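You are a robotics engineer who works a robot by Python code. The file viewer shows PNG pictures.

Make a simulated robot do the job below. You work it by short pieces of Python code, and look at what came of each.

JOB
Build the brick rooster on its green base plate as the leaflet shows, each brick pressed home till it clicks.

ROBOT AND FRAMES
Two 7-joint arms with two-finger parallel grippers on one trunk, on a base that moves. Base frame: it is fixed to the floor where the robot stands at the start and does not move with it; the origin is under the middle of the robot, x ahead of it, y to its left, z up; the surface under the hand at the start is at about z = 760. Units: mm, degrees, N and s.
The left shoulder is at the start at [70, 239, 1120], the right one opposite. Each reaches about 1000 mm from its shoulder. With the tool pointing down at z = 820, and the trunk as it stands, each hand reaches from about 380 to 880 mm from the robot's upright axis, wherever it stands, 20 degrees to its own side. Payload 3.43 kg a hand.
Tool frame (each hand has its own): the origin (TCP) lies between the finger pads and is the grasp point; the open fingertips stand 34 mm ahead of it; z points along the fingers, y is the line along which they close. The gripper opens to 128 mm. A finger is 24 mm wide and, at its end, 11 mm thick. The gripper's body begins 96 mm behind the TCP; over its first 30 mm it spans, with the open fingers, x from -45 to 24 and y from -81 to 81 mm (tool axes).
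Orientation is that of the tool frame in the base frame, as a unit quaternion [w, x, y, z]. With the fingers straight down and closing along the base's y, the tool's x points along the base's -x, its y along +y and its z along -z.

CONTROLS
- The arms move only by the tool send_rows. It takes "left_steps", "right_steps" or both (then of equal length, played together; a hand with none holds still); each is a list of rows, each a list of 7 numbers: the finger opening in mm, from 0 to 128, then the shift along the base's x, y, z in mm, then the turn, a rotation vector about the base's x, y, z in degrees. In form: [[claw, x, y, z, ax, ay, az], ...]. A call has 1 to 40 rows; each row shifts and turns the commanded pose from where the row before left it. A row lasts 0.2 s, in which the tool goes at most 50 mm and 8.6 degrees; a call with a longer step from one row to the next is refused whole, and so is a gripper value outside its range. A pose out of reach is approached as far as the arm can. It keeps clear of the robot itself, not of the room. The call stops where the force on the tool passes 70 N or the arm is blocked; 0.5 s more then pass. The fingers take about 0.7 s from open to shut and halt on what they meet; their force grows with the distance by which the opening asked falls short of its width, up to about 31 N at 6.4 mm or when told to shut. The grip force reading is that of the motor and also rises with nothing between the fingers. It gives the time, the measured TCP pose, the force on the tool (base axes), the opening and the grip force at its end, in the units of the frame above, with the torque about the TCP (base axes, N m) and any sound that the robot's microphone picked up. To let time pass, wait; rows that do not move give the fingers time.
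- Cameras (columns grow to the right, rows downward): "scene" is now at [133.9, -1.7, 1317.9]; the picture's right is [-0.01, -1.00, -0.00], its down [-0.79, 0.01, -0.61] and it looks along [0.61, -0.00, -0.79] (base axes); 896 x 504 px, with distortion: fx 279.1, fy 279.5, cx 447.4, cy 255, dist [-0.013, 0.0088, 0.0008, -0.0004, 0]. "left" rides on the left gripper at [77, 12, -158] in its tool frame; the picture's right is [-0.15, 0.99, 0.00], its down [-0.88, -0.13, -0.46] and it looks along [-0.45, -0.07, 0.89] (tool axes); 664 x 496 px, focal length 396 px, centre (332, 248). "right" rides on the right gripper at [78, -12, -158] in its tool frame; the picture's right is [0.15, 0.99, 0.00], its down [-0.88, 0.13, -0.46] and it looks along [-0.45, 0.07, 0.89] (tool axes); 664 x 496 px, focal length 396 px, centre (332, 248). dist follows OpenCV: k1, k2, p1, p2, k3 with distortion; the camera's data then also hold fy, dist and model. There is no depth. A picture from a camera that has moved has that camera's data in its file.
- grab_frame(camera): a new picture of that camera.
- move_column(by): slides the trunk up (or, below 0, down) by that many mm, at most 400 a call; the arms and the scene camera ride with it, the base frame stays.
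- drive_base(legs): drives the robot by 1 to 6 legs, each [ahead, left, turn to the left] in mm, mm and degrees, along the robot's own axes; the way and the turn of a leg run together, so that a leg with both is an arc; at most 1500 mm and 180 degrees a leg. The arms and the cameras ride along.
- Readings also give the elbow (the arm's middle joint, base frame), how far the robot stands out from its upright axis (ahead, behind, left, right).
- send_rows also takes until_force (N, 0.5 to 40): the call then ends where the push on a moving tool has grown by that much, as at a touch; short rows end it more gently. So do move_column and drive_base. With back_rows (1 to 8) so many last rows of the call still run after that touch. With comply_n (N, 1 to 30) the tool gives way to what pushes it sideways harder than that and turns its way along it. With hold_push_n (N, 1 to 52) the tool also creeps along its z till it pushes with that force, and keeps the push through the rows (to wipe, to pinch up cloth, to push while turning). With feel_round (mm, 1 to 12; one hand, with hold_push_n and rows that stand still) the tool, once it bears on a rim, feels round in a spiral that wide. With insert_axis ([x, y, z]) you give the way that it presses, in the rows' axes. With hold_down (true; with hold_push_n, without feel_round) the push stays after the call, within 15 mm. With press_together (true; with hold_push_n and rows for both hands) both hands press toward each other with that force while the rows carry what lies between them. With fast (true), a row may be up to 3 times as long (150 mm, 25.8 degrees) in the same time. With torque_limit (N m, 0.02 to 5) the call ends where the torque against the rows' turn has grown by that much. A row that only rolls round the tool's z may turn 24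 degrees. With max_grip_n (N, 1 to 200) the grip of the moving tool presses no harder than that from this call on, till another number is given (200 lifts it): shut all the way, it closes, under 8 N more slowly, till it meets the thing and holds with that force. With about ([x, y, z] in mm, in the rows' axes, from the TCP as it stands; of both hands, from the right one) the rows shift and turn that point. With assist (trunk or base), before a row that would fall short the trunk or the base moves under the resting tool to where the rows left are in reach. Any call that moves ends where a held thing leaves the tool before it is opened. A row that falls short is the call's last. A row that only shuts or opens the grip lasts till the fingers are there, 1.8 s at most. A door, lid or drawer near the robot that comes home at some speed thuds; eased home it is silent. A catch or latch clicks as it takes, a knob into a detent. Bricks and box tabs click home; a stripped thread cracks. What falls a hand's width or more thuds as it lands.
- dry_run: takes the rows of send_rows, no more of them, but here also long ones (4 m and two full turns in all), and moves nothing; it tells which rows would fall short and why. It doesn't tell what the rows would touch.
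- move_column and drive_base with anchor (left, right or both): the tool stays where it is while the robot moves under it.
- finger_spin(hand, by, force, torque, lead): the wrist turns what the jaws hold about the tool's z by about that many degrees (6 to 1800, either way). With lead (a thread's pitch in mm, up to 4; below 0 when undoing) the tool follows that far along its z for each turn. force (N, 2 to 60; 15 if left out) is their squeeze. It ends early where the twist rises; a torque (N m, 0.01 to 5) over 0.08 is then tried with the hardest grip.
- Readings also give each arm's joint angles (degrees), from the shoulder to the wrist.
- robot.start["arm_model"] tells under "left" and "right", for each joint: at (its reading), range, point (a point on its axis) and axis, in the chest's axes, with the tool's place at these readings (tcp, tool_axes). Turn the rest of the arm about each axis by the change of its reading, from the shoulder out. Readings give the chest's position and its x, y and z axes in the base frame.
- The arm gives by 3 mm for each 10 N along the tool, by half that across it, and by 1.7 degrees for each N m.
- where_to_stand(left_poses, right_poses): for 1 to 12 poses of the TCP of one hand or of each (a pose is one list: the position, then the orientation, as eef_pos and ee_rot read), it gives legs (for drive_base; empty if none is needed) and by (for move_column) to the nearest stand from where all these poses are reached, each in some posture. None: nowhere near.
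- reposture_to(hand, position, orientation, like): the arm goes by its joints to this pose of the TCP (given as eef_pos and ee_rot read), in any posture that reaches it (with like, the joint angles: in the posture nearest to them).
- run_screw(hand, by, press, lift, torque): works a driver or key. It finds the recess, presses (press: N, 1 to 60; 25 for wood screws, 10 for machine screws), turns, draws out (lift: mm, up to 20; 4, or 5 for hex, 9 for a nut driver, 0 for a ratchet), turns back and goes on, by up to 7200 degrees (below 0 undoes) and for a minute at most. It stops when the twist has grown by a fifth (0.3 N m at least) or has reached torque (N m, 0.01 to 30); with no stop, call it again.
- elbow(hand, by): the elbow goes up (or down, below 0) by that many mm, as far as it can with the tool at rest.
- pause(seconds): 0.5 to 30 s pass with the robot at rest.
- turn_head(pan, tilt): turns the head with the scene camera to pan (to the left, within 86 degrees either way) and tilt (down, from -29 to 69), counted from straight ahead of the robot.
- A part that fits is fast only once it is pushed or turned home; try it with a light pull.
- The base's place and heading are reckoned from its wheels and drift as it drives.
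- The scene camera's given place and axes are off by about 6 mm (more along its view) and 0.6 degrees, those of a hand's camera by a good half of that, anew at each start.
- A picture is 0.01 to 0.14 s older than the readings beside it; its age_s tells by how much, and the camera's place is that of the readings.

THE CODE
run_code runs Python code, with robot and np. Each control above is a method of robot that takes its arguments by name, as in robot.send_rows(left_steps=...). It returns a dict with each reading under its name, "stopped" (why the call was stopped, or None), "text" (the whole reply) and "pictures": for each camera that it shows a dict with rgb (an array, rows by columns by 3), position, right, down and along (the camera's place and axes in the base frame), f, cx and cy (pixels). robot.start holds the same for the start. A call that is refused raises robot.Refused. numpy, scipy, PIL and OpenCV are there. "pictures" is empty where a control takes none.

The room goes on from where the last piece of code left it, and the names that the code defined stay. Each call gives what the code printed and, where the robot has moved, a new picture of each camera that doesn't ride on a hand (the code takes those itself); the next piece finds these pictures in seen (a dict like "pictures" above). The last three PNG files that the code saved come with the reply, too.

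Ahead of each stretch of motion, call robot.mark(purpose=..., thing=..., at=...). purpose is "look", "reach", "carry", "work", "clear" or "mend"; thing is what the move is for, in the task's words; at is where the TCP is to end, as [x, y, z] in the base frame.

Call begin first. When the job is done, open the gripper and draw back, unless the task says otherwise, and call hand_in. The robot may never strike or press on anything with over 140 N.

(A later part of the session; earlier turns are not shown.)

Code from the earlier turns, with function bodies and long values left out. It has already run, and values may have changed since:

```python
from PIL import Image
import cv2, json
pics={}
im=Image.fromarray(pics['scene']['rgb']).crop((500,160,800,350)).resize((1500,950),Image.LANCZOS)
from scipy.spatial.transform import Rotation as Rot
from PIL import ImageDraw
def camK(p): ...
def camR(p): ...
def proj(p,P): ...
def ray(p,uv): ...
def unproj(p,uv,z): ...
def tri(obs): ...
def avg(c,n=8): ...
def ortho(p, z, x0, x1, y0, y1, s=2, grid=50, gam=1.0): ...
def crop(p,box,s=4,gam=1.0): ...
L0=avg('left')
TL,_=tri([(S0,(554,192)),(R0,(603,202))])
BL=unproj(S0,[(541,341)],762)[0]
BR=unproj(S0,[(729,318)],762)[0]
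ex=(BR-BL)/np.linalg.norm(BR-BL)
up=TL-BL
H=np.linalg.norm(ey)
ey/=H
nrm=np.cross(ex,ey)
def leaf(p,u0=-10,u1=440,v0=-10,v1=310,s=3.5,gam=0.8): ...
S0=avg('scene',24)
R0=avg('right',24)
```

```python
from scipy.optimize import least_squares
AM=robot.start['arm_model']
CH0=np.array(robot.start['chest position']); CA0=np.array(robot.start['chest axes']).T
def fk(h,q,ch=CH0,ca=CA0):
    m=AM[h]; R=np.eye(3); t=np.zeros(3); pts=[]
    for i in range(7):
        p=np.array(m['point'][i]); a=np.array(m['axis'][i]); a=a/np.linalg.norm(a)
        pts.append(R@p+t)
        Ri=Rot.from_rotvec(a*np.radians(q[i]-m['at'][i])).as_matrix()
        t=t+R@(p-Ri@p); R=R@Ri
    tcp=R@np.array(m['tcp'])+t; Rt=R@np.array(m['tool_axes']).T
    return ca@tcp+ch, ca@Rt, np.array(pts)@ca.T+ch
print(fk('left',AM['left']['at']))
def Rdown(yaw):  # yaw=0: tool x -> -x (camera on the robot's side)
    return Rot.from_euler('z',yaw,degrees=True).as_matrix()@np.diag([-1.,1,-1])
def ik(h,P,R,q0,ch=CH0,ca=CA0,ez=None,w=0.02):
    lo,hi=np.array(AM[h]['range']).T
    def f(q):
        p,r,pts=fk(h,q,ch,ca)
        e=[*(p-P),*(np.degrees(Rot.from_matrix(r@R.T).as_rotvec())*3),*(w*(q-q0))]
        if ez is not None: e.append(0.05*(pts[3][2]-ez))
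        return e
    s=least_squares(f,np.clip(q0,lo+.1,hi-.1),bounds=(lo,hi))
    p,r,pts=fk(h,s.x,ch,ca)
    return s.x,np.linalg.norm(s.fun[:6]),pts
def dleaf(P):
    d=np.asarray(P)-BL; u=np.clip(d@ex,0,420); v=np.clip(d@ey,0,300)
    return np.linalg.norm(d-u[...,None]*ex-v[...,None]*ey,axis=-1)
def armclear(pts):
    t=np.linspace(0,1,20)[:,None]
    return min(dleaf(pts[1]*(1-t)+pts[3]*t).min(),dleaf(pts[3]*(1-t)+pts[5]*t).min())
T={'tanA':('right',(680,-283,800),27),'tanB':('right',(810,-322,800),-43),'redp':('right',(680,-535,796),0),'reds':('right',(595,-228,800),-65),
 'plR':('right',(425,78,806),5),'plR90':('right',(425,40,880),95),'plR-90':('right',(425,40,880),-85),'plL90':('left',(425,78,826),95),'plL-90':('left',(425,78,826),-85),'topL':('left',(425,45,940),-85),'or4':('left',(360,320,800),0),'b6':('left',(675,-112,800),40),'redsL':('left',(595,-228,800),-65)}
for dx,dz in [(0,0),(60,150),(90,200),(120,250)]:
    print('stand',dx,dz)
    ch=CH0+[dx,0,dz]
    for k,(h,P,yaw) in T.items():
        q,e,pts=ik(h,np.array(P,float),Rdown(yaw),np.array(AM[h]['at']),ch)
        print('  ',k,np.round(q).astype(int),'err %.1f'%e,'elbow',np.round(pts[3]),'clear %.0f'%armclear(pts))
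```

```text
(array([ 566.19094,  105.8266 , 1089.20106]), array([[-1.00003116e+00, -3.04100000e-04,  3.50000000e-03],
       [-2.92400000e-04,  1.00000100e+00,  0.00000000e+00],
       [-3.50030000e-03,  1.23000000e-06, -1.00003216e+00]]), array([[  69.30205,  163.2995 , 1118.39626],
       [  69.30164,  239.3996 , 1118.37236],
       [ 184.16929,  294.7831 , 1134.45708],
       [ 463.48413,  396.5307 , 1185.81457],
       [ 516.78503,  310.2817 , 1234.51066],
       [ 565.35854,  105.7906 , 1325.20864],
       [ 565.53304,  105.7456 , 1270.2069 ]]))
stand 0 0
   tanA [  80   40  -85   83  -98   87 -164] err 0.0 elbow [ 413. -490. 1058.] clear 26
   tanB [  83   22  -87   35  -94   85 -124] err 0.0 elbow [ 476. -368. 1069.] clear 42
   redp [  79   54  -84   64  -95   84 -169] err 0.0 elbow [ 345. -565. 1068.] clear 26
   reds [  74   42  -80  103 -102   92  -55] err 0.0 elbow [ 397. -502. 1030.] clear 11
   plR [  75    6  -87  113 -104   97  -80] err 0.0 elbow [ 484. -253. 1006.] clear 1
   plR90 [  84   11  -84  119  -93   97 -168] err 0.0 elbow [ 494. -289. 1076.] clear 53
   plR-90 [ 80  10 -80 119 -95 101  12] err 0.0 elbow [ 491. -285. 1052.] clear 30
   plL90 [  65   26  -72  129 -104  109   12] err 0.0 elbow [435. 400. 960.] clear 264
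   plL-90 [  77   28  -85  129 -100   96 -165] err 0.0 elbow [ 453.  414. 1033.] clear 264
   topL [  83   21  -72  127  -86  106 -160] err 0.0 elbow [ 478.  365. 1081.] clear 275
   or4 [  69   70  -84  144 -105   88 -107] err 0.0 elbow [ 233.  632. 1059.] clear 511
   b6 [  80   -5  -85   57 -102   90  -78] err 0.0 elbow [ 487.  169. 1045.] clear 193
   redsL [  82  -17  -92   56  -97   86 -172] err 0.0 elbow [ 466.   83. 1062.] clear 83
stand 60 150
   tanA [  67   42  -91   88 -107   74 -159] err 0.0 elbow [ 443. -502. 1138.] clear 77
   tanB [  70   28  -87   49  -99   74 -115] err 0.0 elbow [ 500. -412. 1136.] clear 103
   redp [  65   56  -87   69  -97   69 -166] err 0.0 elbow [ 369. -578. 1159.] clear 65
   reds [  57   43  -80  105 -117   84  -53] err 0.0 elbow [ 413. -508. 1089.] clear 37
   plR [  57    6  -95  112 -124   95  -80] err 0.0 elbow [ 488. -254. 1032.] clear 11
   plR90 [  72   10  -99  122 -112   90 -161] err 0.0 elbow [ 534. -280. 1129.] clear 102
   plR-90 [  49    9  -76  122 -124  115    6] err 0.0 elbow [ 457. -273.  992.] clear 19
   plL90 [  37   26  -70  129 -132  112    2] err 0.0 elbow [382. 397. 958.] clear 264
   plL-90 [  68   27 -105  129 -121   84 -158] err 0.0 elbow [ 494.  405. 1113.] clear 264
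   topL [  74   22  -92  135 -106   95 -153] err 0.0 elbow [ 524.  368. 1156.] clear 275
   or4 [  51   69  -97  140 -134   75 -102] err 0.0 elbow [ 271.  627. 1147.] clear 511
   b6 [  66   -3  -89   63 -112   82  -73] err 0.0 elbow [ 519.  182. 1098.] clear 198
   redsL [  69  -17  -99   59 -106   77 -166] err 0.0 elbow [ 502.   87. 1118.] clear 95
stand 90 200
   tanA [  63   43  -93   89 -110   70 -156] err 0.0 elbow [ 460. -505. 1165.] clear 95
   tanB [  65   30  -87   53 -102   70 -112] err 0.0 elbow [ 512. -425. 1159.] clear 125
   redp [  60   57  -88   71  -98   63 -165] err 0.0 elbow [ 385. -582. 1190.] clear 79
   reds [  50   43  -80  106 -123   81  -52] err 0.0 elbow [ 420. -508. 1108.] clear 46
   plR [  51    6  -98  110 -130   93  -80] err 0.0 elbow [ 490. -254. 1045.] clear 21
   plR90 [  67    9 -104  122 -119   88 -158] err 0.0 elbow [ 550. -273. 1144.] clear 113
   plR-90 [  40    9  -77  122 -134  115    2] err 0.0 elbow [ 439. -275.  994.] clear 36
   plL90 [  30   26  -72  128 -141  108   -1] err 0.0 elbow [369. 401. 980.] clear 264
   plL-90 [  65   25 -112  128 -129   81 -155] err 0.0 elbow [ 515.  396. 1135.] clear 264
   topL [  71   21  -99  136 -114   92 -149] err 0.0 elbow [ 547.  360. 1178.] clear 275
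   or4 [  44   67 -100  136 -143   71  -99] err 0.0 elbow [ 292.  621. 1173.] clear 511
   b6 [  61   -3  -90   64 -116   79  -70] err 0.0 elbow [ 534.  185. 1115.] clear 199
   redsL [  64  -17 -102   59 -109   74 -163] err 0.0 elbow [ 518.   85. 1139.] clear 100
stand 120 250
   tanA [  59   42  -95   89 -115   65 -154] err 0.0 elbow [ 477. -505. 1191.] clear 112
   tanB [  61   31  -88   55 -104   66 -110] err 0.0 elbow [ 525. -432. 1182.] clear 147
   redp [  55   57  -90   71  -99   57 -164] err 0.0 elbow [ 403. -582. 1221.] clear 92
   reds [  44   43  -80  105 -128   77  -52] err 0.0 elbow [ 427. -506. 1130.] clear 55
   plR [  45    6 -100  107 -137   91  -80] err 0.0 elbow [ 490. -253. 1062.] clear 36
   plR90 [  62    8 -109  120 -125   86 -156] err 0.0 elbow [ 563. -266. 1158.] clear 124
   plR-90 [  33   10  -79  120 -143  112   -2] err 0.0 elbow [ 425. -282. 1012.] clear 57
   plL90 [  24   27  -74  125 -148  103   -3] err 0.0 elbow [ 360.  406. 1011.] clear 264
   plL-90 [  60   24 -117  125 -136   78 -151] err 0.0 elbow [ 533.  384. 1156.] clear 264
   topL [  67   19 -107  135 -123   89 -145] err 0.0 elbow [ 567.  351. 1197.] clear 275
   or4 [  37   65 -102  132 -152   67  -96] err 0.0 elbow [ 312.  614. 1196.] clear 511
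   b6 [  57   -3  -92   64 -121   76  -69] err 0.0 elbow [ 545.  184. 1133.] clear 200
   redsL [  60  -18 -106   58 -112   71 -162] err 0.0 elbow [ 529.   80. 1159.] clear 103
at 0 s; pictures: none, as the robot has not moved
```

```python
r=robot.dry_run(right_steps=[[60,180,65,0,0,0,27],[60,0,0,-300,0,0,0]])
print(r)
def quat(R):
    x,y,z,w=Rot.from_matrix(R).as_quat(); return [w,x,y,z]
def pose(P,yaw): return [*map(float,P),*quat(Rdown(yaw))]
r=robot.where_to_stand(right_poses=[pose(T[k][1],T[k][2]) for k in ['tanA','tanB','redp','plR']],left_poses=[pose(T[k][1],T[k][2]) for k in ['or4','plL90','b6']])
print(r)
T2={'tanA':('right',(680,-283,800),27),'tanB':('right',(810,-322,800),-43),'redp':('right',(680,-535,796),0),
 'plR':('right',(425,100,806),5),'plR-90':('right',(425,40,880),-85),'plR90':('right',(425,40,880),95),'plL90':('left',(425,78,826),95),'topL':('left',(425,45,940),95),'or4':('left',(360,320,800),0),'redsL':('left',(595,-228,800),-65)}
for dx,dy,dz in [(70,0,200),(90,60,220),(100,100,200)]:
    print('stand',dx,dy,dz)
    ch=CH0+[dx,dy,dz]
    for k,(h,P,yaw) in T2.items():
      for ez in (1100,1200,1300):
        q,e,pts=ik(h,np.array(P,float),Rdown(yaw),np.array(AM[h]['at']),ch,ez=ez,w=0.003)
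        print('  ',k,np.round(q).astype(int),'err %.1f'%e,'elbow',np.round(pts[3]),'clear %.0f'%armclear(pts))
```

```text
.0 elbow [ 416. -485. 1100.] clear 52
   tanA [  72   40 -105   85 -103   62 -157] err 0.0 elbow [ 468. -489. 1200.] clear 114
   tanA [  91   29 -143   85  -82   38 -155] err 0.0 elbow [ 525. -427. 1300.] clear 159
   tanB [  55   22  -50   45 -129   83 -123] err 0.0 elbow [ 483. -378. 1100.] clear 70
   tanB [  75   25 -112   45  -79   60 -117] err 0.0 elbow [ 523. -393. 1200.] clear 160
   tanB [  84   18 -147   45  -44   47 -125] err 0.3 elbow [ 547. -354. 1247.] clear 200
   redp [  42   50  -50   66 -116   79 -172] err 0.2 elbow [ 352. -551. 1113.] clear 45
   redp [  65   54  -96   66  -93   60 -167] err 0.0 elbow [ 388. -569. 1200.] clear 83
   redp [  87   47 -142   66  -63   41 -172] err 0.3 elbow [ 446. -538. 1276.] clear 116
   plR [  61    2 -106  105 -123   83  -76] err 0.0 elbow [ 509. -222. 1100.] clear 68
   plR [  76   -5 -123  105 -114   64  -65] err 0.0 elbow [ 547. -173. 1200.] clear 156
   plR [  91  -18 -140  105 -106   42  -55] err 0.0 elbow [ 540.  -86. 1300.] clear 235
   plR-90 [  60   11  -95  120 -121   96   14] err 0.0 elbow [ 506. -288. 1100.] clear 77
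   plR-90 [  76    7 -111  120 -114   78   23] err 0.0 elbow [ 552. -262. 1200.] clear 147
   plR-90 [  90   -1 -126  120 -110   59   31] err 0.0 elbow [ 567. -206. 1300.] clear 204
   plR90 [  60   11  -95  120 -121   96 -166] err 0.0 elbow [ 506. -288. 1100.] clear 77
   plR90 [  76    7 -111  120 -114   78 -157] err 0.0 elbow [ 552. -262. 1200.] clear 147
   plR90 [  90   -1 -126  120 -110   59 -149] err 0.0 elbow [ 567. -206. 1300.] clear 204
   plL90 [  57   28 -101  125 -129   87   16] err 0.0 elbow [ 467.  411. 1100.] clear 264
   plL90 [  76   21 -123  125 -125   69   30] err 0.0 elbow [ 532.  368. 1200.] clear 264
   plL90 [  91    7 -143  125 -127   48   47] err 0.0 elbow [ 567.  272. 1300.] clear 264
   topL [  57   22  -83  133 -117  106   21] err 0.0 elbow [ 486.  369. 1100.] clear 275
   topL [  74   21 -101  133 -112   88   29] err 0.0 elbow [ 533.  365. 1200.] clear 275
   topL [  90   16 -118  133 -110   70   36] err 0.0 elbow [ 559.  330. 1300.] clear 275
   or4 [   8   62  -53  134 -140   83 -117] err 0.0 elbow [ 191.  606. 1100.] clear 511
   or4 [  60   64 -117  134 -141   65  -95] err 0.0 elbow [ 316.  612. 1200.] clear 511
   or4 [  82   54 -147  134 -147   54  -77] err 0.1 elbow [ 399.  576. 1254.] clear 511
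   redsL [  57  -17  -87   55 -124   82 -172] err 0.0 elbow [ 474.   81. 1100.] clear 88
   redsL [  75  -22 -122   55  -87   61 -166] err 0.0 elbow [ 509.   55. 1200.] clear 101
   redsL [  77  -23 -127   55  -81   57 -166] err 0.7 elbow [ 509.   48. 1214.] clear 102
stand 90 60 220
   tanA [  42   43  -59   85 -123   82 -172] err 0.0 elbow [ 393. -450. 1101.] clear 50
   tanA [  65   46  -99   85 -106   62 -163] err 0.0 elbow [ 448. -466. 1200.] clear 109
   tanA [  88   36 -141   85  -86   38 -159] err 0.0 elbow [ 516. -416. 1300.] clear 157
   tanB [  50   25  -40   46 -135   83 -130] err 0.0 elbow [ 478. -341. 1100.] clear 70
   tanB [  70   31 -105   46  -85   60 -121] err 0.0 elbow [ 518. -371. 1200.] clear 159
   tanB [  82   23 -147   46  -44   45 -130] err 0.2 elbow [ 553. -330. 1256.] clear 209
   redp [  60   57  -91   62  -95   59 -172] err 7.8 elbow [ 385. -520. 1206.] clear 84
   redp [  64   57  -98   62  -91   56 -172] err 7.6 elbow [ 392. -520. 1218.] clear 89
   redp [  68   56 -106   62  -87   53 -172] err 7.7 elbow [ 400. -518. 1229.] clear 94
   plR [  57   10 -107  112 -129   84  -75] err 0.0 elbow [ 514. -221. 1100.] clear 69
   plR [  74    1 -126  112 -122   65  -62] err 0.0 elbow [ 566. -164. 1200.] clear 162
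   plR [  88  -13 -144  112 -119   43  -46] err 0.0 elbow [ 571.  -63. 1300.] clear 243
   plR-90 [  55   19  -96  127 -126   96   12] err 0.0 elbow [ 499. -290. 1100.] clear 76
   plR-90 [  73   15 -114  127 -121   78   24] err 0.0 elbow [ 558. -259. 1200.] clear 148
   plR-90 [  88    5 -131  127 -119   60   36] err 0.0 elbow [ 587. -193. 1300.] clear 206
   plR90 [  55   19  -96  127 -126   96 -168] err 0.0 elbow [ 499. -290. 1100.] clear 76
   plR90 [  73   15 -114  127 -121   78 -156] err 0.0 elbow [ 558. -259. 1200.] clear 148
   plR90 [  88    5 -131  127 -119   60 -144] err 0.0 elbow [ 587. -193. 1300.] clear 206
   plL90 [  56   19 -104  121 -130   87   22] err 0.0 elbow [ 501.  405. 1100.] clear 264
   plL90 [  73   11 -124  121 -125   69   36] err 0.0 elbow [ 562.  355. 1200.] clear 264
   plL90 [  88   -3 -142  121 -125   48   53] err 0.0 elbow [ 585.  257. 1300.] clear 264
   topL [  56   13  -87  128 -120  106   25] err 0.0 elbow [ 511.  363. 1100.] clear 275
   topL [  72   11 -103  128 -114   88   34] err 0.0 elbow [ 563.  353. 1200.] clear 275
   topL [  87    6 -118  128 -111   70   42] err 0.0 elbow [ 587.  315. 1300.] clear 275
   or4 [  23   57  -77  135 -146   84 -103] err 0.0 elbow [ 270.  639. 1100.] clear 511
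   or4 [  67   49 -132  135 -148   66  -74] err 0.0 elbow [ 423.  609. 1200.] clear 511
   or4 [  76   41 -147  135 -152   59  -62] err 0.2 elbow [ 477.  569. 1233.] clear 511
   redsL [  55  -23  -90   48 -124   76 -171] err 14.3 elbow [ 471.  102. 1118.] clear 89
   redsL [  56  -23  -91   48 -122   75 -170] err 14.3 elbow [ 474.  102. 1122.] clear 90
   redsL [  56  -23  -93   48 -121   74 -170] err 14.4 elbow [ 476.  102. 1126.] clear 90
stand 100 100 200
   tanA [  46   50  -66   88 -117   78 -172] err 0.2 elbow [ 396. -446. 1120.] clear 61
   tanA [  67   51 -100   88 -105   62 -166] err 0.0 elbow [ 438. -453. 1200.] clear 107
   tanA [  91   41 -143   88  -85   38 -163] err 0.0 elbow [ 507. -405. 1300.] clear 155
   tanB [  52   32  -48   49 -126   82 -129] err 0.0 elbow [ 479. -343. 1100.] clear 70
   tanB [  73   35 -107   49  -83   60 -123] err 0.0 elbow [ 517. -362. 1200.] clear 159
   tanB [  85   28 -147   49  -46   45 -132] err 0.2 elbow [ 553. -322. 1256.] clear 209
   redp [  65   60  -98   63  -92   56 -172] err 15.8 elbow [ 384. -496. 1211.] clear 85
   redp [  67   60 -102   63  -90   55 -172] err 15.8 elbow [ 388. -495. 1218.] clear 88
   redp [  69   60 -106   63  -88   53 -172] err 15.8 elbow [ 392. -495. 1224.] clear 91
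   plR [  60   14 -110  120 -128   84  -72] err 0.0 elbow [ 531. -216. 1100.] clear 73
   plR [  77    5 -128  120 -124   65  -58] err 0.0 elbow [ 582. -155. 1200.] clear 169
   plR [  91  -10 -146  120 -125   43  -40] err 0.0 elbow [ 588.  -46. 1300.] clear 249
   plR-90 [  58   24  -97  133 -125   96   14] err 0.0 elbow [ 508. -287. 1100.] clear 77
   plR-90 [  75   20 -116  133 -122   79   25] err 0.0 elbow [ 566. -256. 1200.] clear 149
   plR-90 [  91    9 -133  133 -122   60   38] err 0.0 elbow [ 596. -187. 1300.] clear 208
   plR90 [  58   24  -97  133 -125   96 -166] err 0.0 elbow [ 509. -287. 1100.] clear 77
   plR90 [  75   20 -116  133 -122   79 -155] err 0.0 elbow [ 566. -256. 1200.] clear 149
   plR90 [  91    9 -133  133 -122   60 -142] err 0.0 elbow [ 596. -187. 1300.] clear 208
   plL90 [  60   12 -106  120 -126   87   29] err 0.0 elbow [ 535.  396. 1100.] clear 264
   plL90 [  76    4 -124  120 -121   69   41] err 0.0 elbow [ 582.  344. 1200.] clear 264
   plL90 [  91   -9 -140  120 -120   48   55] err 0.0 elbow [ 590.  253. 1300.] clear 264
   topL [  59    6  -89  126 -117  106   30] err 0.0 elbow [ 539.  354. 1100.] clear 275
   topL [  75    5 -103  126 -110   88   38] err 0.0 elbow [ 582.  343. 1200.] clear 275
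   topL [  89    0 -115  126 -106   70   44] err 0.0 elbow [ 597.  308. 1300.] clear 275
   or4 [  43   51 -102  139 -146   84  -86] err 0.0 elbow [ 367.  652. 1100.] clear 511
   or4 [  75   36 -143  139 -150   66  -57] err 0.0 elbow [ 508.  576. 1200.] clear 511
   or4 [  77   33 -147  139 -151   63  -53] err 0.3 elbow [ 523.  559. 1212.] clear 511
   redsL [  56  -23  -90   53 -124   73 -167] err 32.4 elbow [ 484.  142. 1103.] clear 92
   redsL [  56  -23  -91   53 -124   73 -167] err 32.4 elbow [ 485.  142. 1105.] clear 92
   redsL [  56  -23  -91   53 -123   73 -166] err 32.4 elbow [ 487.  142. 1107.] clear 92
at 0 s; pictures: scene
```

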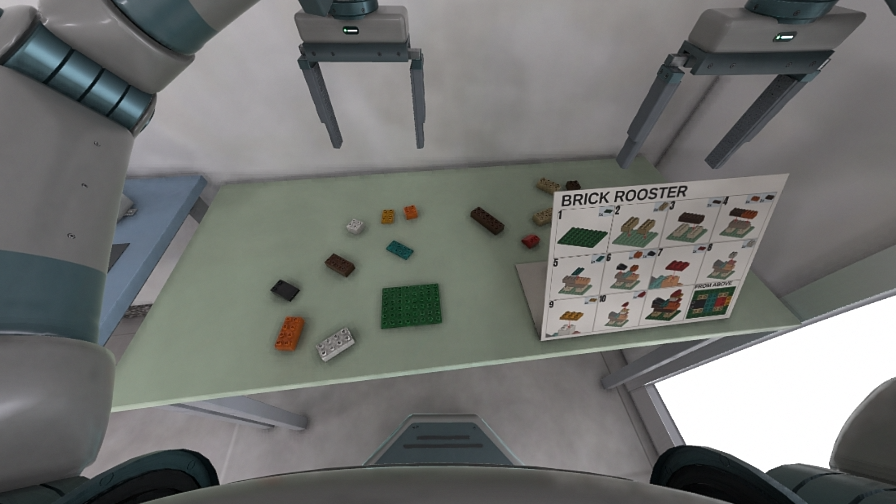

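```python
print(r)
r=robot.dry_run(right_steps=[[60,180,65,0,0,0,27],[60,0,0,-300,0,0,0]])
print({k:v for k,v in r.items() if k!='pictures'})
a=leaf(S0,u0=105,u1=420,v0=0,v1=95,s=5.5,gam=0.65); a.save('s.png')
leaf(R0,u0=105,u1=420,v0=55,v1=180,s=5.5,gam=0.55).save('r.png')
```

```text
{'stopped': None, 'text': 'legs: [[150.0, -75.0, 0.0], [0.0, 0.0, 15.0]]\nby: 100.0', 'legs': [[150.0, -75.0, 0.0], [0.0, 0.0, 15.0]], 'by': 100.0, 'pictures': {}}
{'stopped': None, 'text': 'every row is in reach', 'every row is in reach': ''}
at 0 s; pictures: scene, s.png, r.png
```

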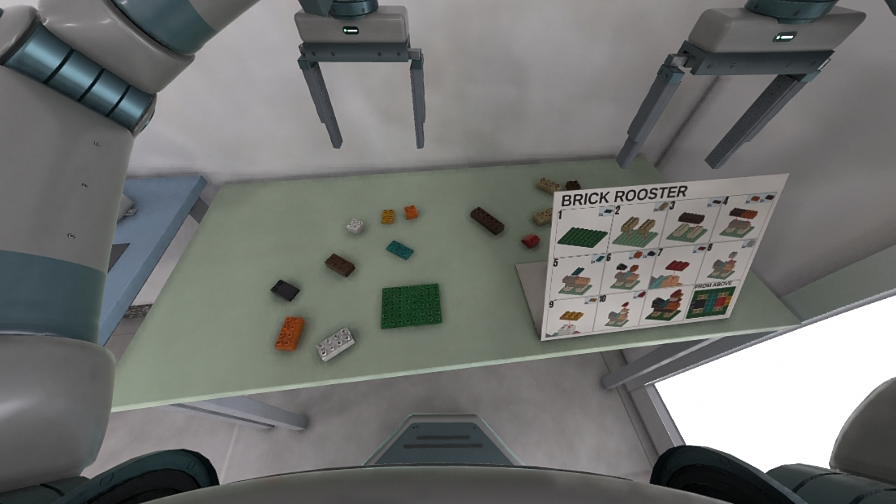

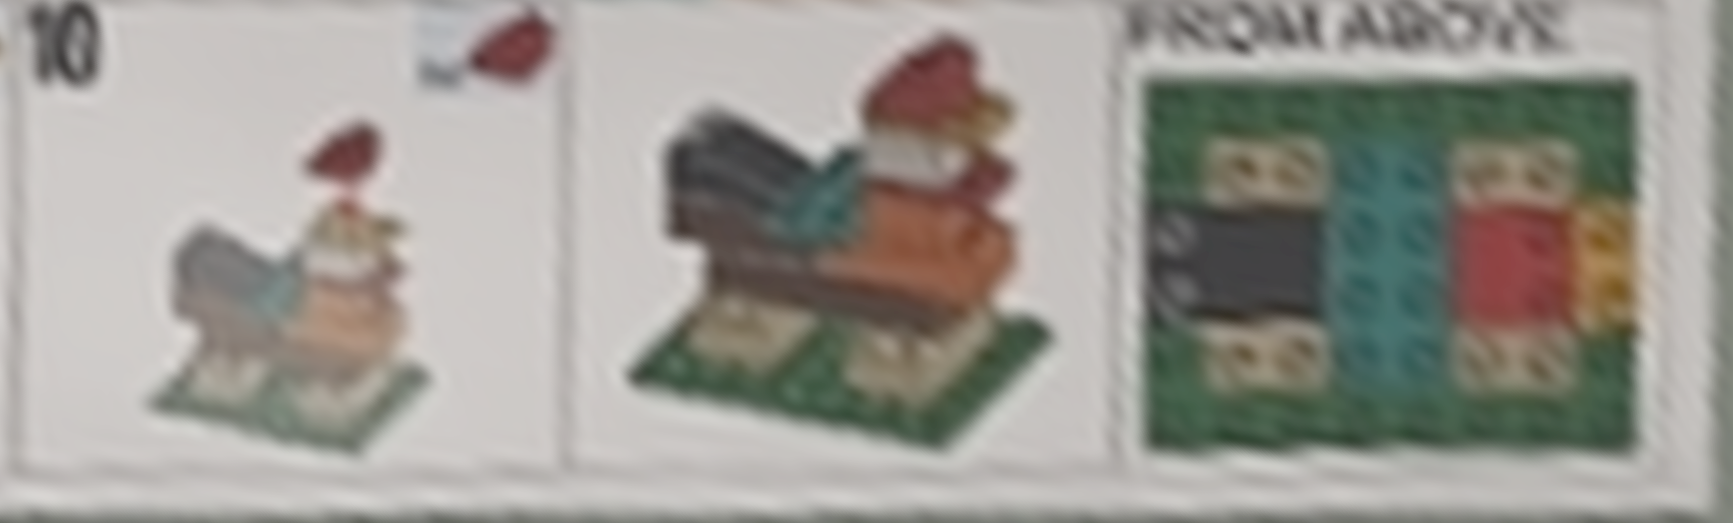

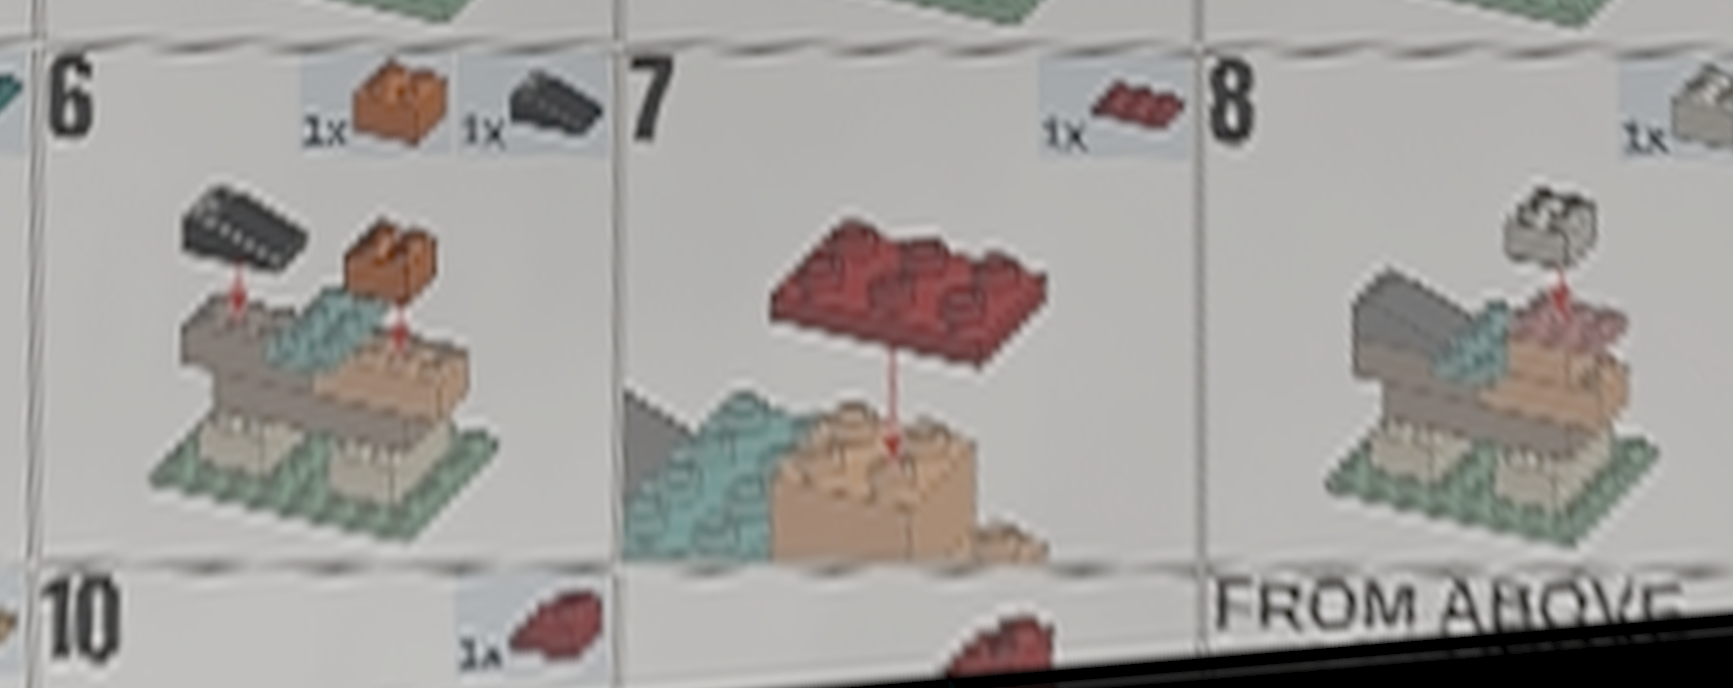

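```python
ST={}
def upd(r,show=True,h=None):
    for k,v in r.items():
        if k not in('pictures',): ST[k]=v
    if show:
        keys=['t','stopped']
        for hh in ([h] if h else ['left','right']):
            keys+=[hh+s for s in ('_eef_pos','_ee_rot','_force','_ft_torque','_width','_gripper_force','_joint angles','_elbow')]
        std=set(robot.start.keys())
        print({k:r.get(k) for k in keys},{k:v for k,v in r.items() if k not in std})
    return r
upd(robot.start,False)
robot.mark(purpose='reach',thing='tan brick (stand that clears the leaflet)',at=[592,-347,1100])
r=upd(robot.drive_base(legs=[[90,0,0]])); print(r['text'])
r=upd(robot.move_column(by=220,anchor='right')); print(r['text'])
R1=avg('right'); S1=avg('scene')
Image.fromarray(R1['rgb']).save('r.png')
ortho(R1,775,550,950,-700,100,s=2,gam=0.7).save('l.png')
```

```text
{'t': 1.9, 'stopped': None, 'left_eef_pos': [661.9, 104.3, 1089.1], 'left_ee_rot': [0.0, 0.001, 1.0, 0.0], 'left_force': [-0.4, -0.3, -0.4], 'left_ft_torque': [-0.01, -0.03, 0.02], 'left_width': 128.2, 'left_gripper_force': 0.0, 'left_joint angles': [98.0, 25.5, -68.5, 98.3, -78.5, 113.4, -103.4], 'left_elbow': [556.5, 396.3, 1189.5], 'right_eef_pos': [591.6, -347.9, 1099.2], 'right_ee_rot': [-0.001, -0.001, 1.0, 0.001], 'right_force': [-0.9, -0.8, -0.1], 'right_ft_torque': [-0.01, -0.02, 0.0], 'right_width': 128.0, 'right_gripper_force': 0.0, 'right_joint angles': [102.5, 58.1, -70.1, 111.5, -71.4, 115.2, -121.3], 'right_elbow': [402.6, -588.3, 1186.0]} {}
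t: 1.9
left_eef_pos: [661.9, 104.3, 1089.1]
left_ee_rot: [0.0, 0.001, 1.0, 0.0]
left_force: [-0.4, -0.3, -0.4]
left_ft_torque: [-0.01, -0.03, 0.02]
left_width: 128.2
left_gripper_force: 0.0
left_joint angles: [98.0, 25.5, -68.5, 98.3, -78.5, 113.4, -103.4]
left_elbow: [556.5, 396.3, 1189.5]
right_eef_pos: [591.6, -347.9, 1099.2]
right_ee_rot: [-0.001, -0.001, 1.0, 0.001]
right_force: [-0.9, -0.8, -0.1]
right_ft_torque: [-0.01, -0.02, 0.0]
right_width: 128.0
right_gripper_force: 0.0
right_joint angles: [102.5, 58.1, -70.1, 111.5, -71.4, 115.2, -121.3]
right_elbow: [402.6, -588.3, 1186.0]
trunk travel left (down, up): [-600.0, 340.0]
robot x, y, heading: [92.0, -1.3, -0.0]
stands out: [619.0, 299.0, 474.0, 669.0]
chest position: [94.3, -0.9, 1119.4]
chest axes: [[1.0, -0.0011, -0.0037], [0.0011, 1.0, 0.001], [0.0037, -0.001, 1.0]]
head pan, tilt: [-0.3, 52.2]
{'t': 5.8, 'stopped': None, 'left_eef_pos': [663.0, 103.0, 1307.8], 'left_ee_rot': [0.0, 0.001, 1.0, 0.0], 'left_force': [0.1, 0.3, -0.5], 'left_ft_torque': [-0.02, 0.02, 0.01], 'left_width': 128.2, 'left_gripper_force': 0.0, 'left_joint angles': [98.2, 25.5, -68.7, 98.3, -78.4, 113.2, -103.4], 'left_elbow': [554.7, 396.7, 1407.3], 'right_eef_pos': [591.2, -348.3, 1099.6], 'right_ee_rot': [-0.001, -0.001, 1.0, 0.001], 'right_force': [-0.2, -0.1, 0.5], 'right_ft_torque': [0.0, 0.0, -0.01], 'right_width': 128.0, 'right_gripper_force': 0.0, 'right_joint angles': [81.7, 63.9, -79.6, 121.2, -91.7, 94.3, -123.1], 'right_elbow': [375.4, -608.9, 1314.5]} {}
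t: 5.8
left_eef_pos: [663.0, 103.0, 1307.8]
left_ee_rot: [0.0, 0.001, 1.0, 0.0]
left_force: [0.1, 0.3, -0.5]
left_ft_torque: [-0.02, 0.02, 0.01]
left_width: 128.2
left_gripper_force: 0.0
left_joint angles: [98.2, 25.5, -68.7, 98.3, -78.4, 113.2, -103.4]
left_elbow: [554.7, 396.7, 1407.3]
right_eef_pos: [591.2, -348.3, 1099.6]
right_ee_rot: [-0.001, -0.001, 1.0, 0.001]
right_force: [-0.2, -0.1, 0.5]
right_ft_torque: [0.0, 0.0, -0.01]
right_width: 128.0
right_gripper_force: 0.0
right_joint angles: [81.7, 63.9, -79.6, 121.2, -91.7, 94.3, -123.1]
right_elbow: [375.4, -608.9, 1314.5]
trunk travel left (down, up): [-820.0, 120.0]
robot x, y, heading: [92.0, -1.3, -0.0]
stands out: [620.0, 299.0, 473.0, 687.0]
chest position: [96.3, -1.7, 1337.9]
chest axes: [[1.0, -0.0011, -0.004], [0.0011, 1.0, 0.0011], [0.004, -0.0011, 1.0]]
head pan, tilt: [-0.3, 52.2]
at 6 s; pictures: scene, r.png, l.png
```

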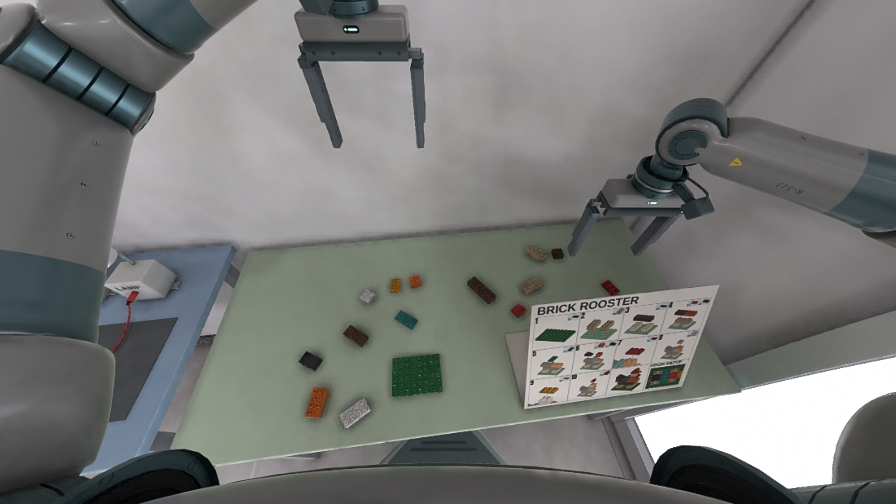

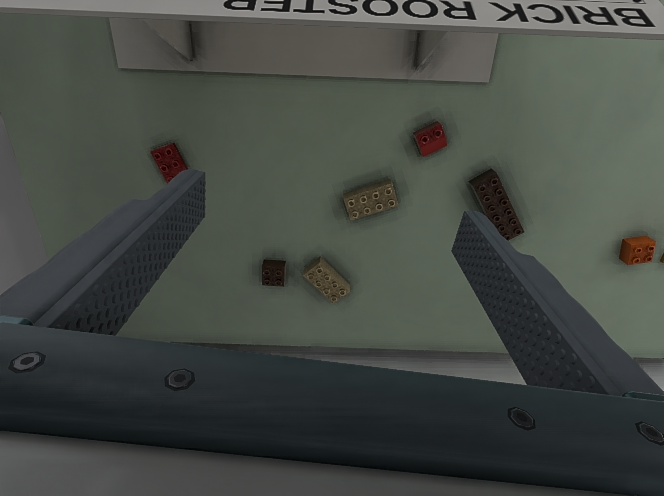

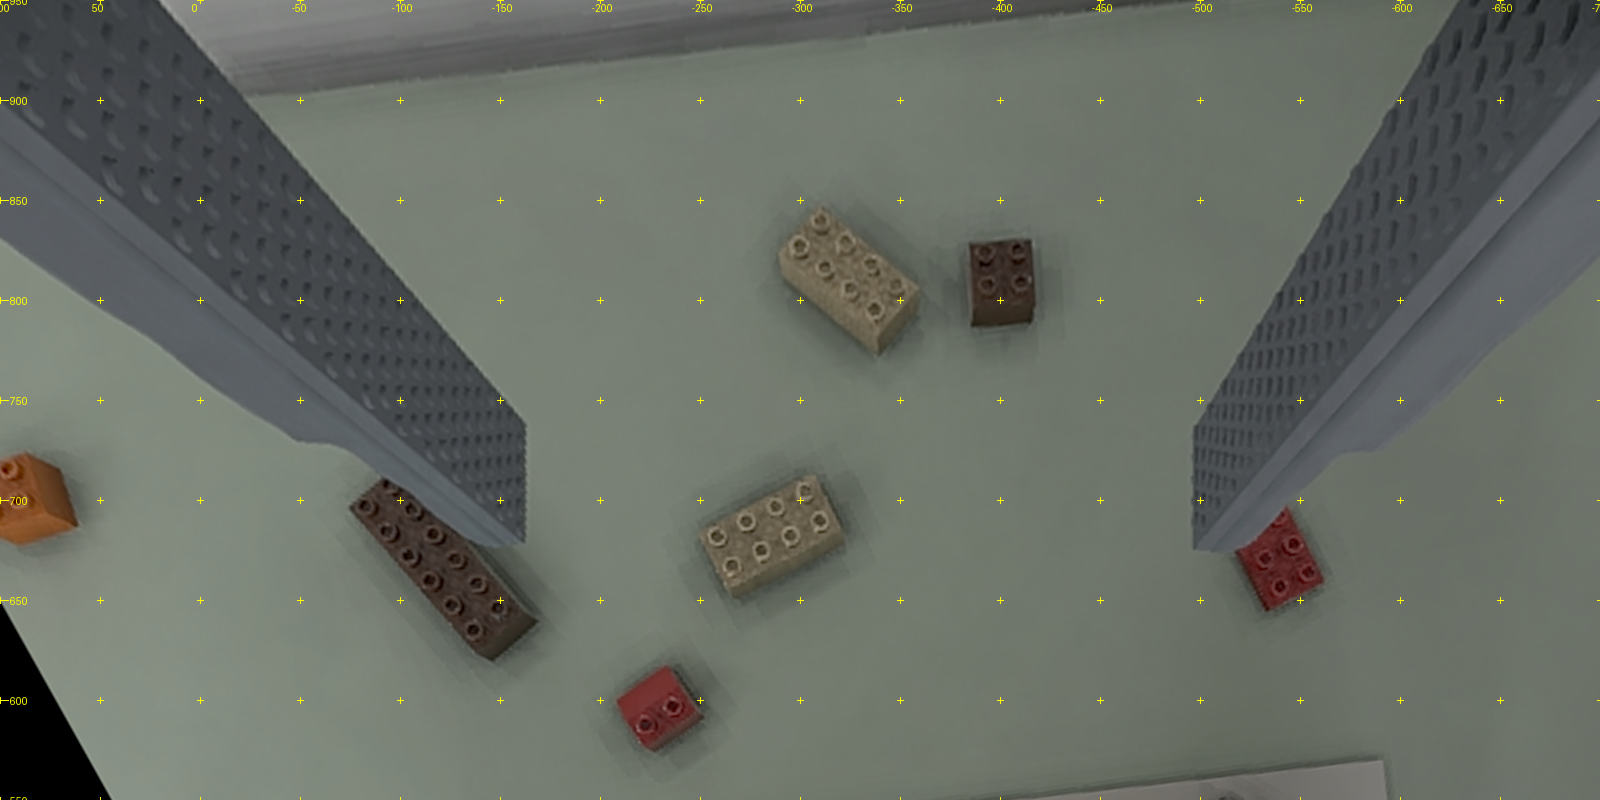

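```python
from scipy.interpolate import CubicSpline, PchipInterpolator
def q2R(q): return Rot.from_quat([q[1],q[2],q[3],q[0]]).as_matrix()
def tool(h): return np.array(ST[h+'_eef_pos'],float), q2R(ST[h+'_ee_rot'])
def yawof(R): return np.degrees(np.arctan2(-R[1,0],-R[0,0]))
def chest(): return np.array(ST['chest position']),np.array(ST['chest axes']).T
def jac(h,q,ch,ca):
    p,R,_=fk(h,q,ch,ca); J=np.zeros((6,7))
    for i in range(7):
        d=np.zeros(7);d[i]=0.01
        p2,R2,_=fk(h,q+d,ch,ca); J[:3,i]=(p2-p)/0.01; J[3:,i]=np.degrees(Rot.from_matrix(R2@R.T).as_rotvec())/0.01
    return J
def simrows(h,rows,q=None,ch=None,ca=None,every=3,pr=True):
    q=np.array(ST[h+'_joint angles'] if q is None else q,float)
    if ch is None: ch,ca=chest()
    mc=1e9
    for n,r in enumerate(rows):
        for k in range(4):
            q=q+np.linalg.pinv(jac(h,q,ch,ca))@(np.array(r[1:])/4)
        p,R,pts=fk(h,q,ch,ca); c=armclear(pts); mc=min(mc,c)
        if pr and (n%every==0 or n==len(rows)-1): print(n,np.round(p),np.round(q).astype(int),'elb',np.round(pts[3]),'clr %.0f'%c)
    return q,mc
print(simrows('right',[[0,0,0,-22,0,0,0]]*10,q=[102.5,58.1,-70.1,111.5,-71.4,115.2,-121.3],ch=np.array([94.3,-.9,1339]),ca=CA0,every=9))
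def path(h,wps,yaw,w1,w0=None,vmax=44,amax=7.8,yawspan=(0,1),wspan=(0,0.7),start=None,nmin=2,Rend=None):
    """smooth rows through waypoints wps, ending with the tool straight down at yaw (deg, unwrapped near present yaw unless given as ('by',d))"""
    p0,R0_=tool(h) if start is None else start
    y0=yawof(R0_)
    dy=yaw[1] if isinstance(yaw,tuple) else (yaw-y0+180)%360-180
    if w0 is None: w0=w1
    P=np.array([p0]+[np.array(w,float) for w in wps])
    seg=np.maximum(np.linalg.norm(np.diff(P,axis=0),axis=1),1e-3); s=np.r_[0,np.cumsum(seg)]
    cs=PchipInterpolator(s/s[-1],P)
    tilt=Rot.from_matrix((Rdown(y0) if Rend is None else Rot.from_euler('z',-dy,degrees=True).as_matrix()@Rend)@R0_.T).as_rotvec()
    for n in range(nmin,200):
        v=np.minimum(1,np.minimum(np.arange(1,n+1)/2.2,np.arange(n,0,-1)/2.8)); u=np.r_[0,np.cumsum(v)]/v.sum()
        X=cs(u); a=np.clip((u-yawspan[0])/(yawspan[1]-yawspan[0]),0,1)
        Rs=[Rot.from_euler('z',dy*ai,degrees=True)*Rot.from_rotvec(tilt*ui)*Rot.from_matrix(R0_) for ai,ui in zip(a,u)]
        dX=np.diff(X,axis=0); dR=np.array([np.degrees((Rs[i+1]*Rs[i].inv()).as_rotvec()) for i in range(n)])
        if np.linalg.norm(dX,axis=1).max()<=vmax and np.linalg.norm(dR,axis=1).max()<=amax: break
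    W=w0+(w1-w0)*np.clip((u[1:]-wspan[0])/(wspan[1]-wspan[0]),0,1)
    return np.c_[W,dX,dR].round(3).tolist()
def send(h,rows,show=True,**kw):
    for i in range(0,len(rows),40):
        r=upd(robot.send_rows(**{h+'_steps':rows[i:i+40]},**kw),show,h)
        if r['stopped']: break
    return r
rows=path('right',[(655,-305,1000),(680,-286,860)],-65,62,128)
q,mc=simrows('right',rows)
rows2=path('right',[(680,-286,800)],-65,62,start=(np.array([680,-286,860.]),Rdown(-65)))
q,mc=simrows('right',rows2,q=q)
rows3=path('right',[(675,-275,860),(640,-110,885),(520,50,880),(422,110,830)],5,62,start=(np.array([680,-286,800.]),Rdown(-65)))
q,mc=simrows('right',rows3,q=q)
print(robot.dry_run(right_steps=rows+rows2+rows3)['text'])
crop(S1,(540,80,896,300),4).save('s.png')
```

```text
0 [ 586. -346. 1300.] [ 100   59  -71  113  -73  113 -121] elb [ 400. -591. 1394.] clr 394
9 [ 585. -346. 1103.] [  81   64  -79  122  -92   94 -123] elb [ 374. -611. 1313.] clr 305
(array([  81.31324826,   64.06751588,  -79.14152913,  121.63710538,
        -91.82814342,   94.40288119, -123.05437594]), np.float64(304.7764397329965))
0 [ 598. -341. 1091.] [  81   62  -80  120  -93   94 -120] elb [ 386. -605. 1308.] clr 295
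3 [ 646. -308. 1017.] [  75   54  -83  110 -100   88  -98] elb [ 430. -568. 1270.] clr 239
6 [ 669. -291.  929.] [  67   48  -84  102 -107   82  -77] elb [ 447. -539. 1222.] clr 176
9 [ 675. -285.  861.] [  61   45  -85   95 -112   77  -63] elb [ 449. -520. 1185.] clr 127
0 [ 675. -285.  827.] [  59   43  -86   92 -114   74  -64] elb [ 448. -512. 1169.] clr 105
1 [ 675. -285.  801.] [  57   42  -86   89 -115   72  -65] elb [ 448. -504. 1157.] clr 88
0 [ 674. -284.  821.] [  59   43  -86   91 -114   74  -66] elb [ 448. -510. 1167.] clr 101
3 [ 660. -233.  875.] [  63   41  -87  100 -113   80  -70] elb [ 468. -500. 1187.] clr 137
6 [ 634. -112.  886.] [  65   29  -89  103 -114   84  -70] elb [ 514. -423. 1174.] clr 142
9 [578. -19. 885.] [  64   19  -93  106 -117   87  -69] elb [ 535. -351. 1158.] clr 134
12 [502.  57. 881.] [  63    9  -97  109 -119   89  -69] elb [ 541. -278. 1140.] clr 117
15 [425. 103. 840.] [  58    1 -104  109 -125   88  -72] elb [ 522. -218. 1106.] clr 81
16 [414. 108. 833.] [  57    0 -105  108 -126   88  -72] elb [ 518. -211. 1101.] clr 75
every row is in reach
at 6 s; pictures: scene, s.png
```

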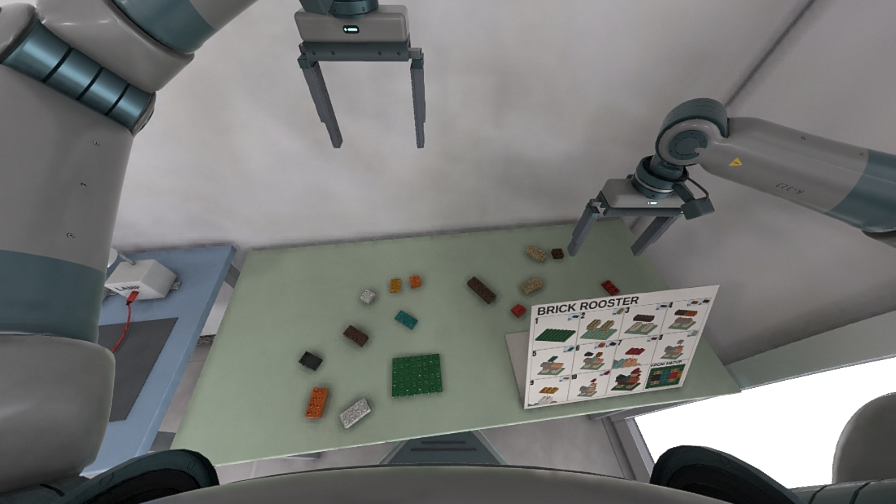

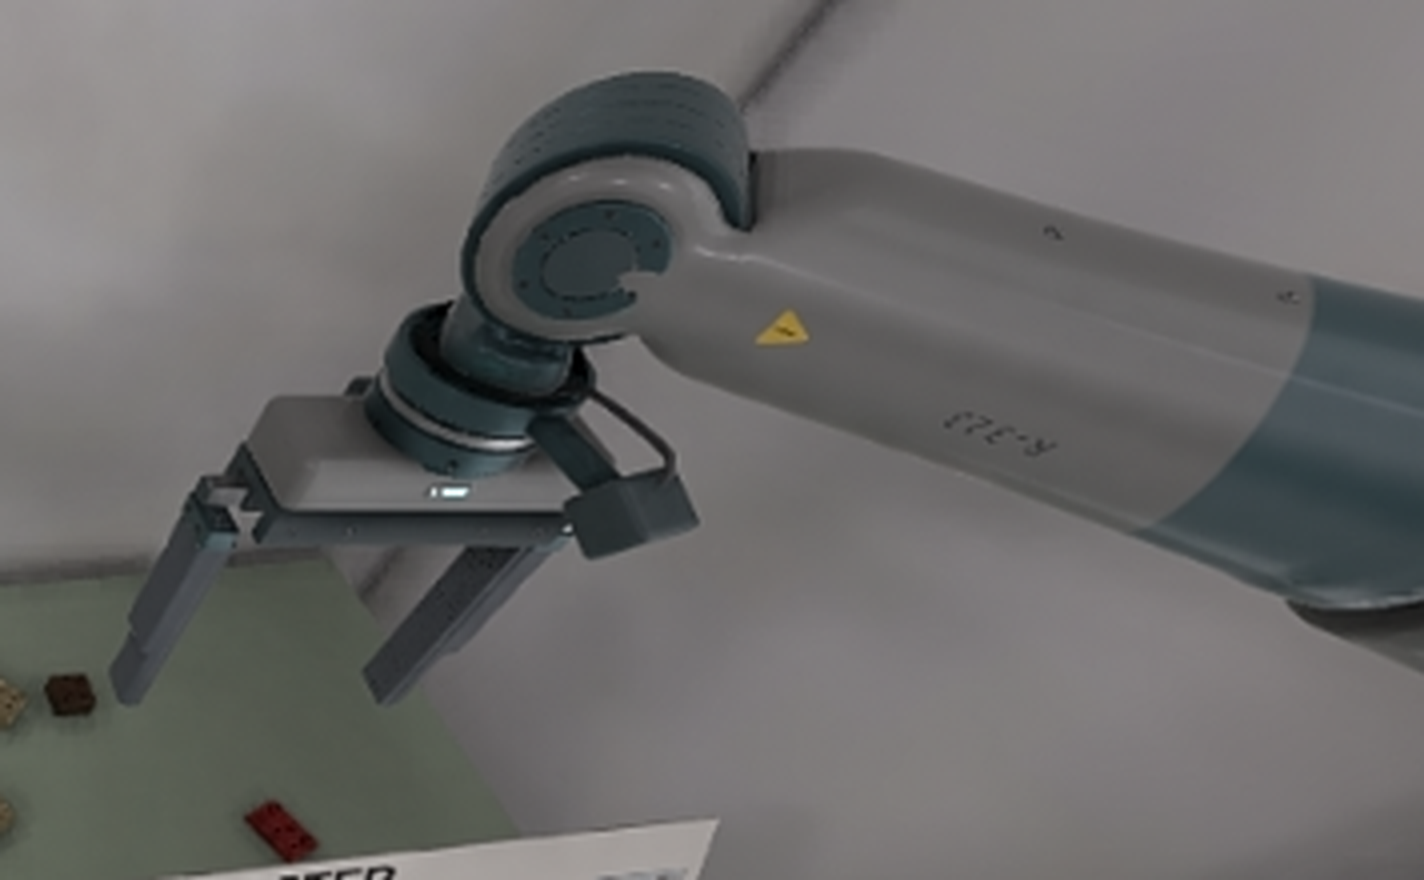

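```python
robot.mark(purpose='reach',thing='first tan brick',at=[680,-286,801])
r=send('right',rows)
r=upd(robot.elbow(hand='right',by=70),h='right')
LOG=[]
def shot(h,name,n=6):
    p=avg(h,n); p['tcp'],p['Rt']=tool(h); p['hand']=h; p['name']=name; p['width']=ST[h+'_width']; LOG.append(p); return p
A1=shot('right','tanA hover')
crop(A1,(0,0,664,496),2,0.7).save('r.png')
print({k:v for k,v in A1.items() if k!='rgb'})
```

```text
{'t': 8.9, 'stopped': None, 'right_eef_pos': [679.7, -284.7, 861.4], 'right_ee_rot': [0.001, 0.537, 0.844, 0.0], 'right_force': [-0.3, 0.6, 0.1], 'right_ft_torque': [-0.02, 0.02, 0.0], 'right_width': 62.2, 'right_gripper_force': 0.1, 'right_joint angles': [60.7, 45.0, -83.3, 95.1, -112.3, 77.7, -63.8], 'right_elbow': [445.7, -521.8, 1181.2]} {"right joints allow a turn about the tool's z of": [270.0, -110.0]}
{'t': 10.3, 'stopped': None, 'right_eef_pos': [679.9, -284.5, 861.6], 'right_ee_rot': [0.002, 0.538, 0.843, 0.001], 'right_force': [0.0, 0.1, -0.4], 'right_ft_torque': [0.0, 0.03, 0.01], 'right_width': 62.2, 'right_gripper_force': 0.0, 'right_joint angles': [78.1, 43.4, -110.2, 95.0, -102.8, 62.6, -58.7], 'right_elbow': [481.6, -508.3, 1260.5]} {}
{'position': array([ 637. , -219.8, 1018.6]), 'right': array([0.8347, 0.5505, 0.0043]), 'down': array([ 0.4885, -0.7443,  0.4554]), 'along': array([ 0.254 , -0.378 , -0.8903]), 'f': 396.5, 'cx': 332.0, 'cy': 248.0, 'age_s': 0.046, 'tcp': array([ 679.9, -284.5,  861.6]), 'Rt': array([[-4.21160726e-01,  9.06975116e-01,  4.44756414e-03],
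       [ 9.06983116e-01,  4.21166726e-01, -4.65954336e-04],
       [-2.29577501e-03,  3.83762391e-03, -9.99990001e-01]]), 'hand': 'right', 'name': 'tanA hover', 'width': 62.2}
at 10 s; pictures: scene, r.png
```

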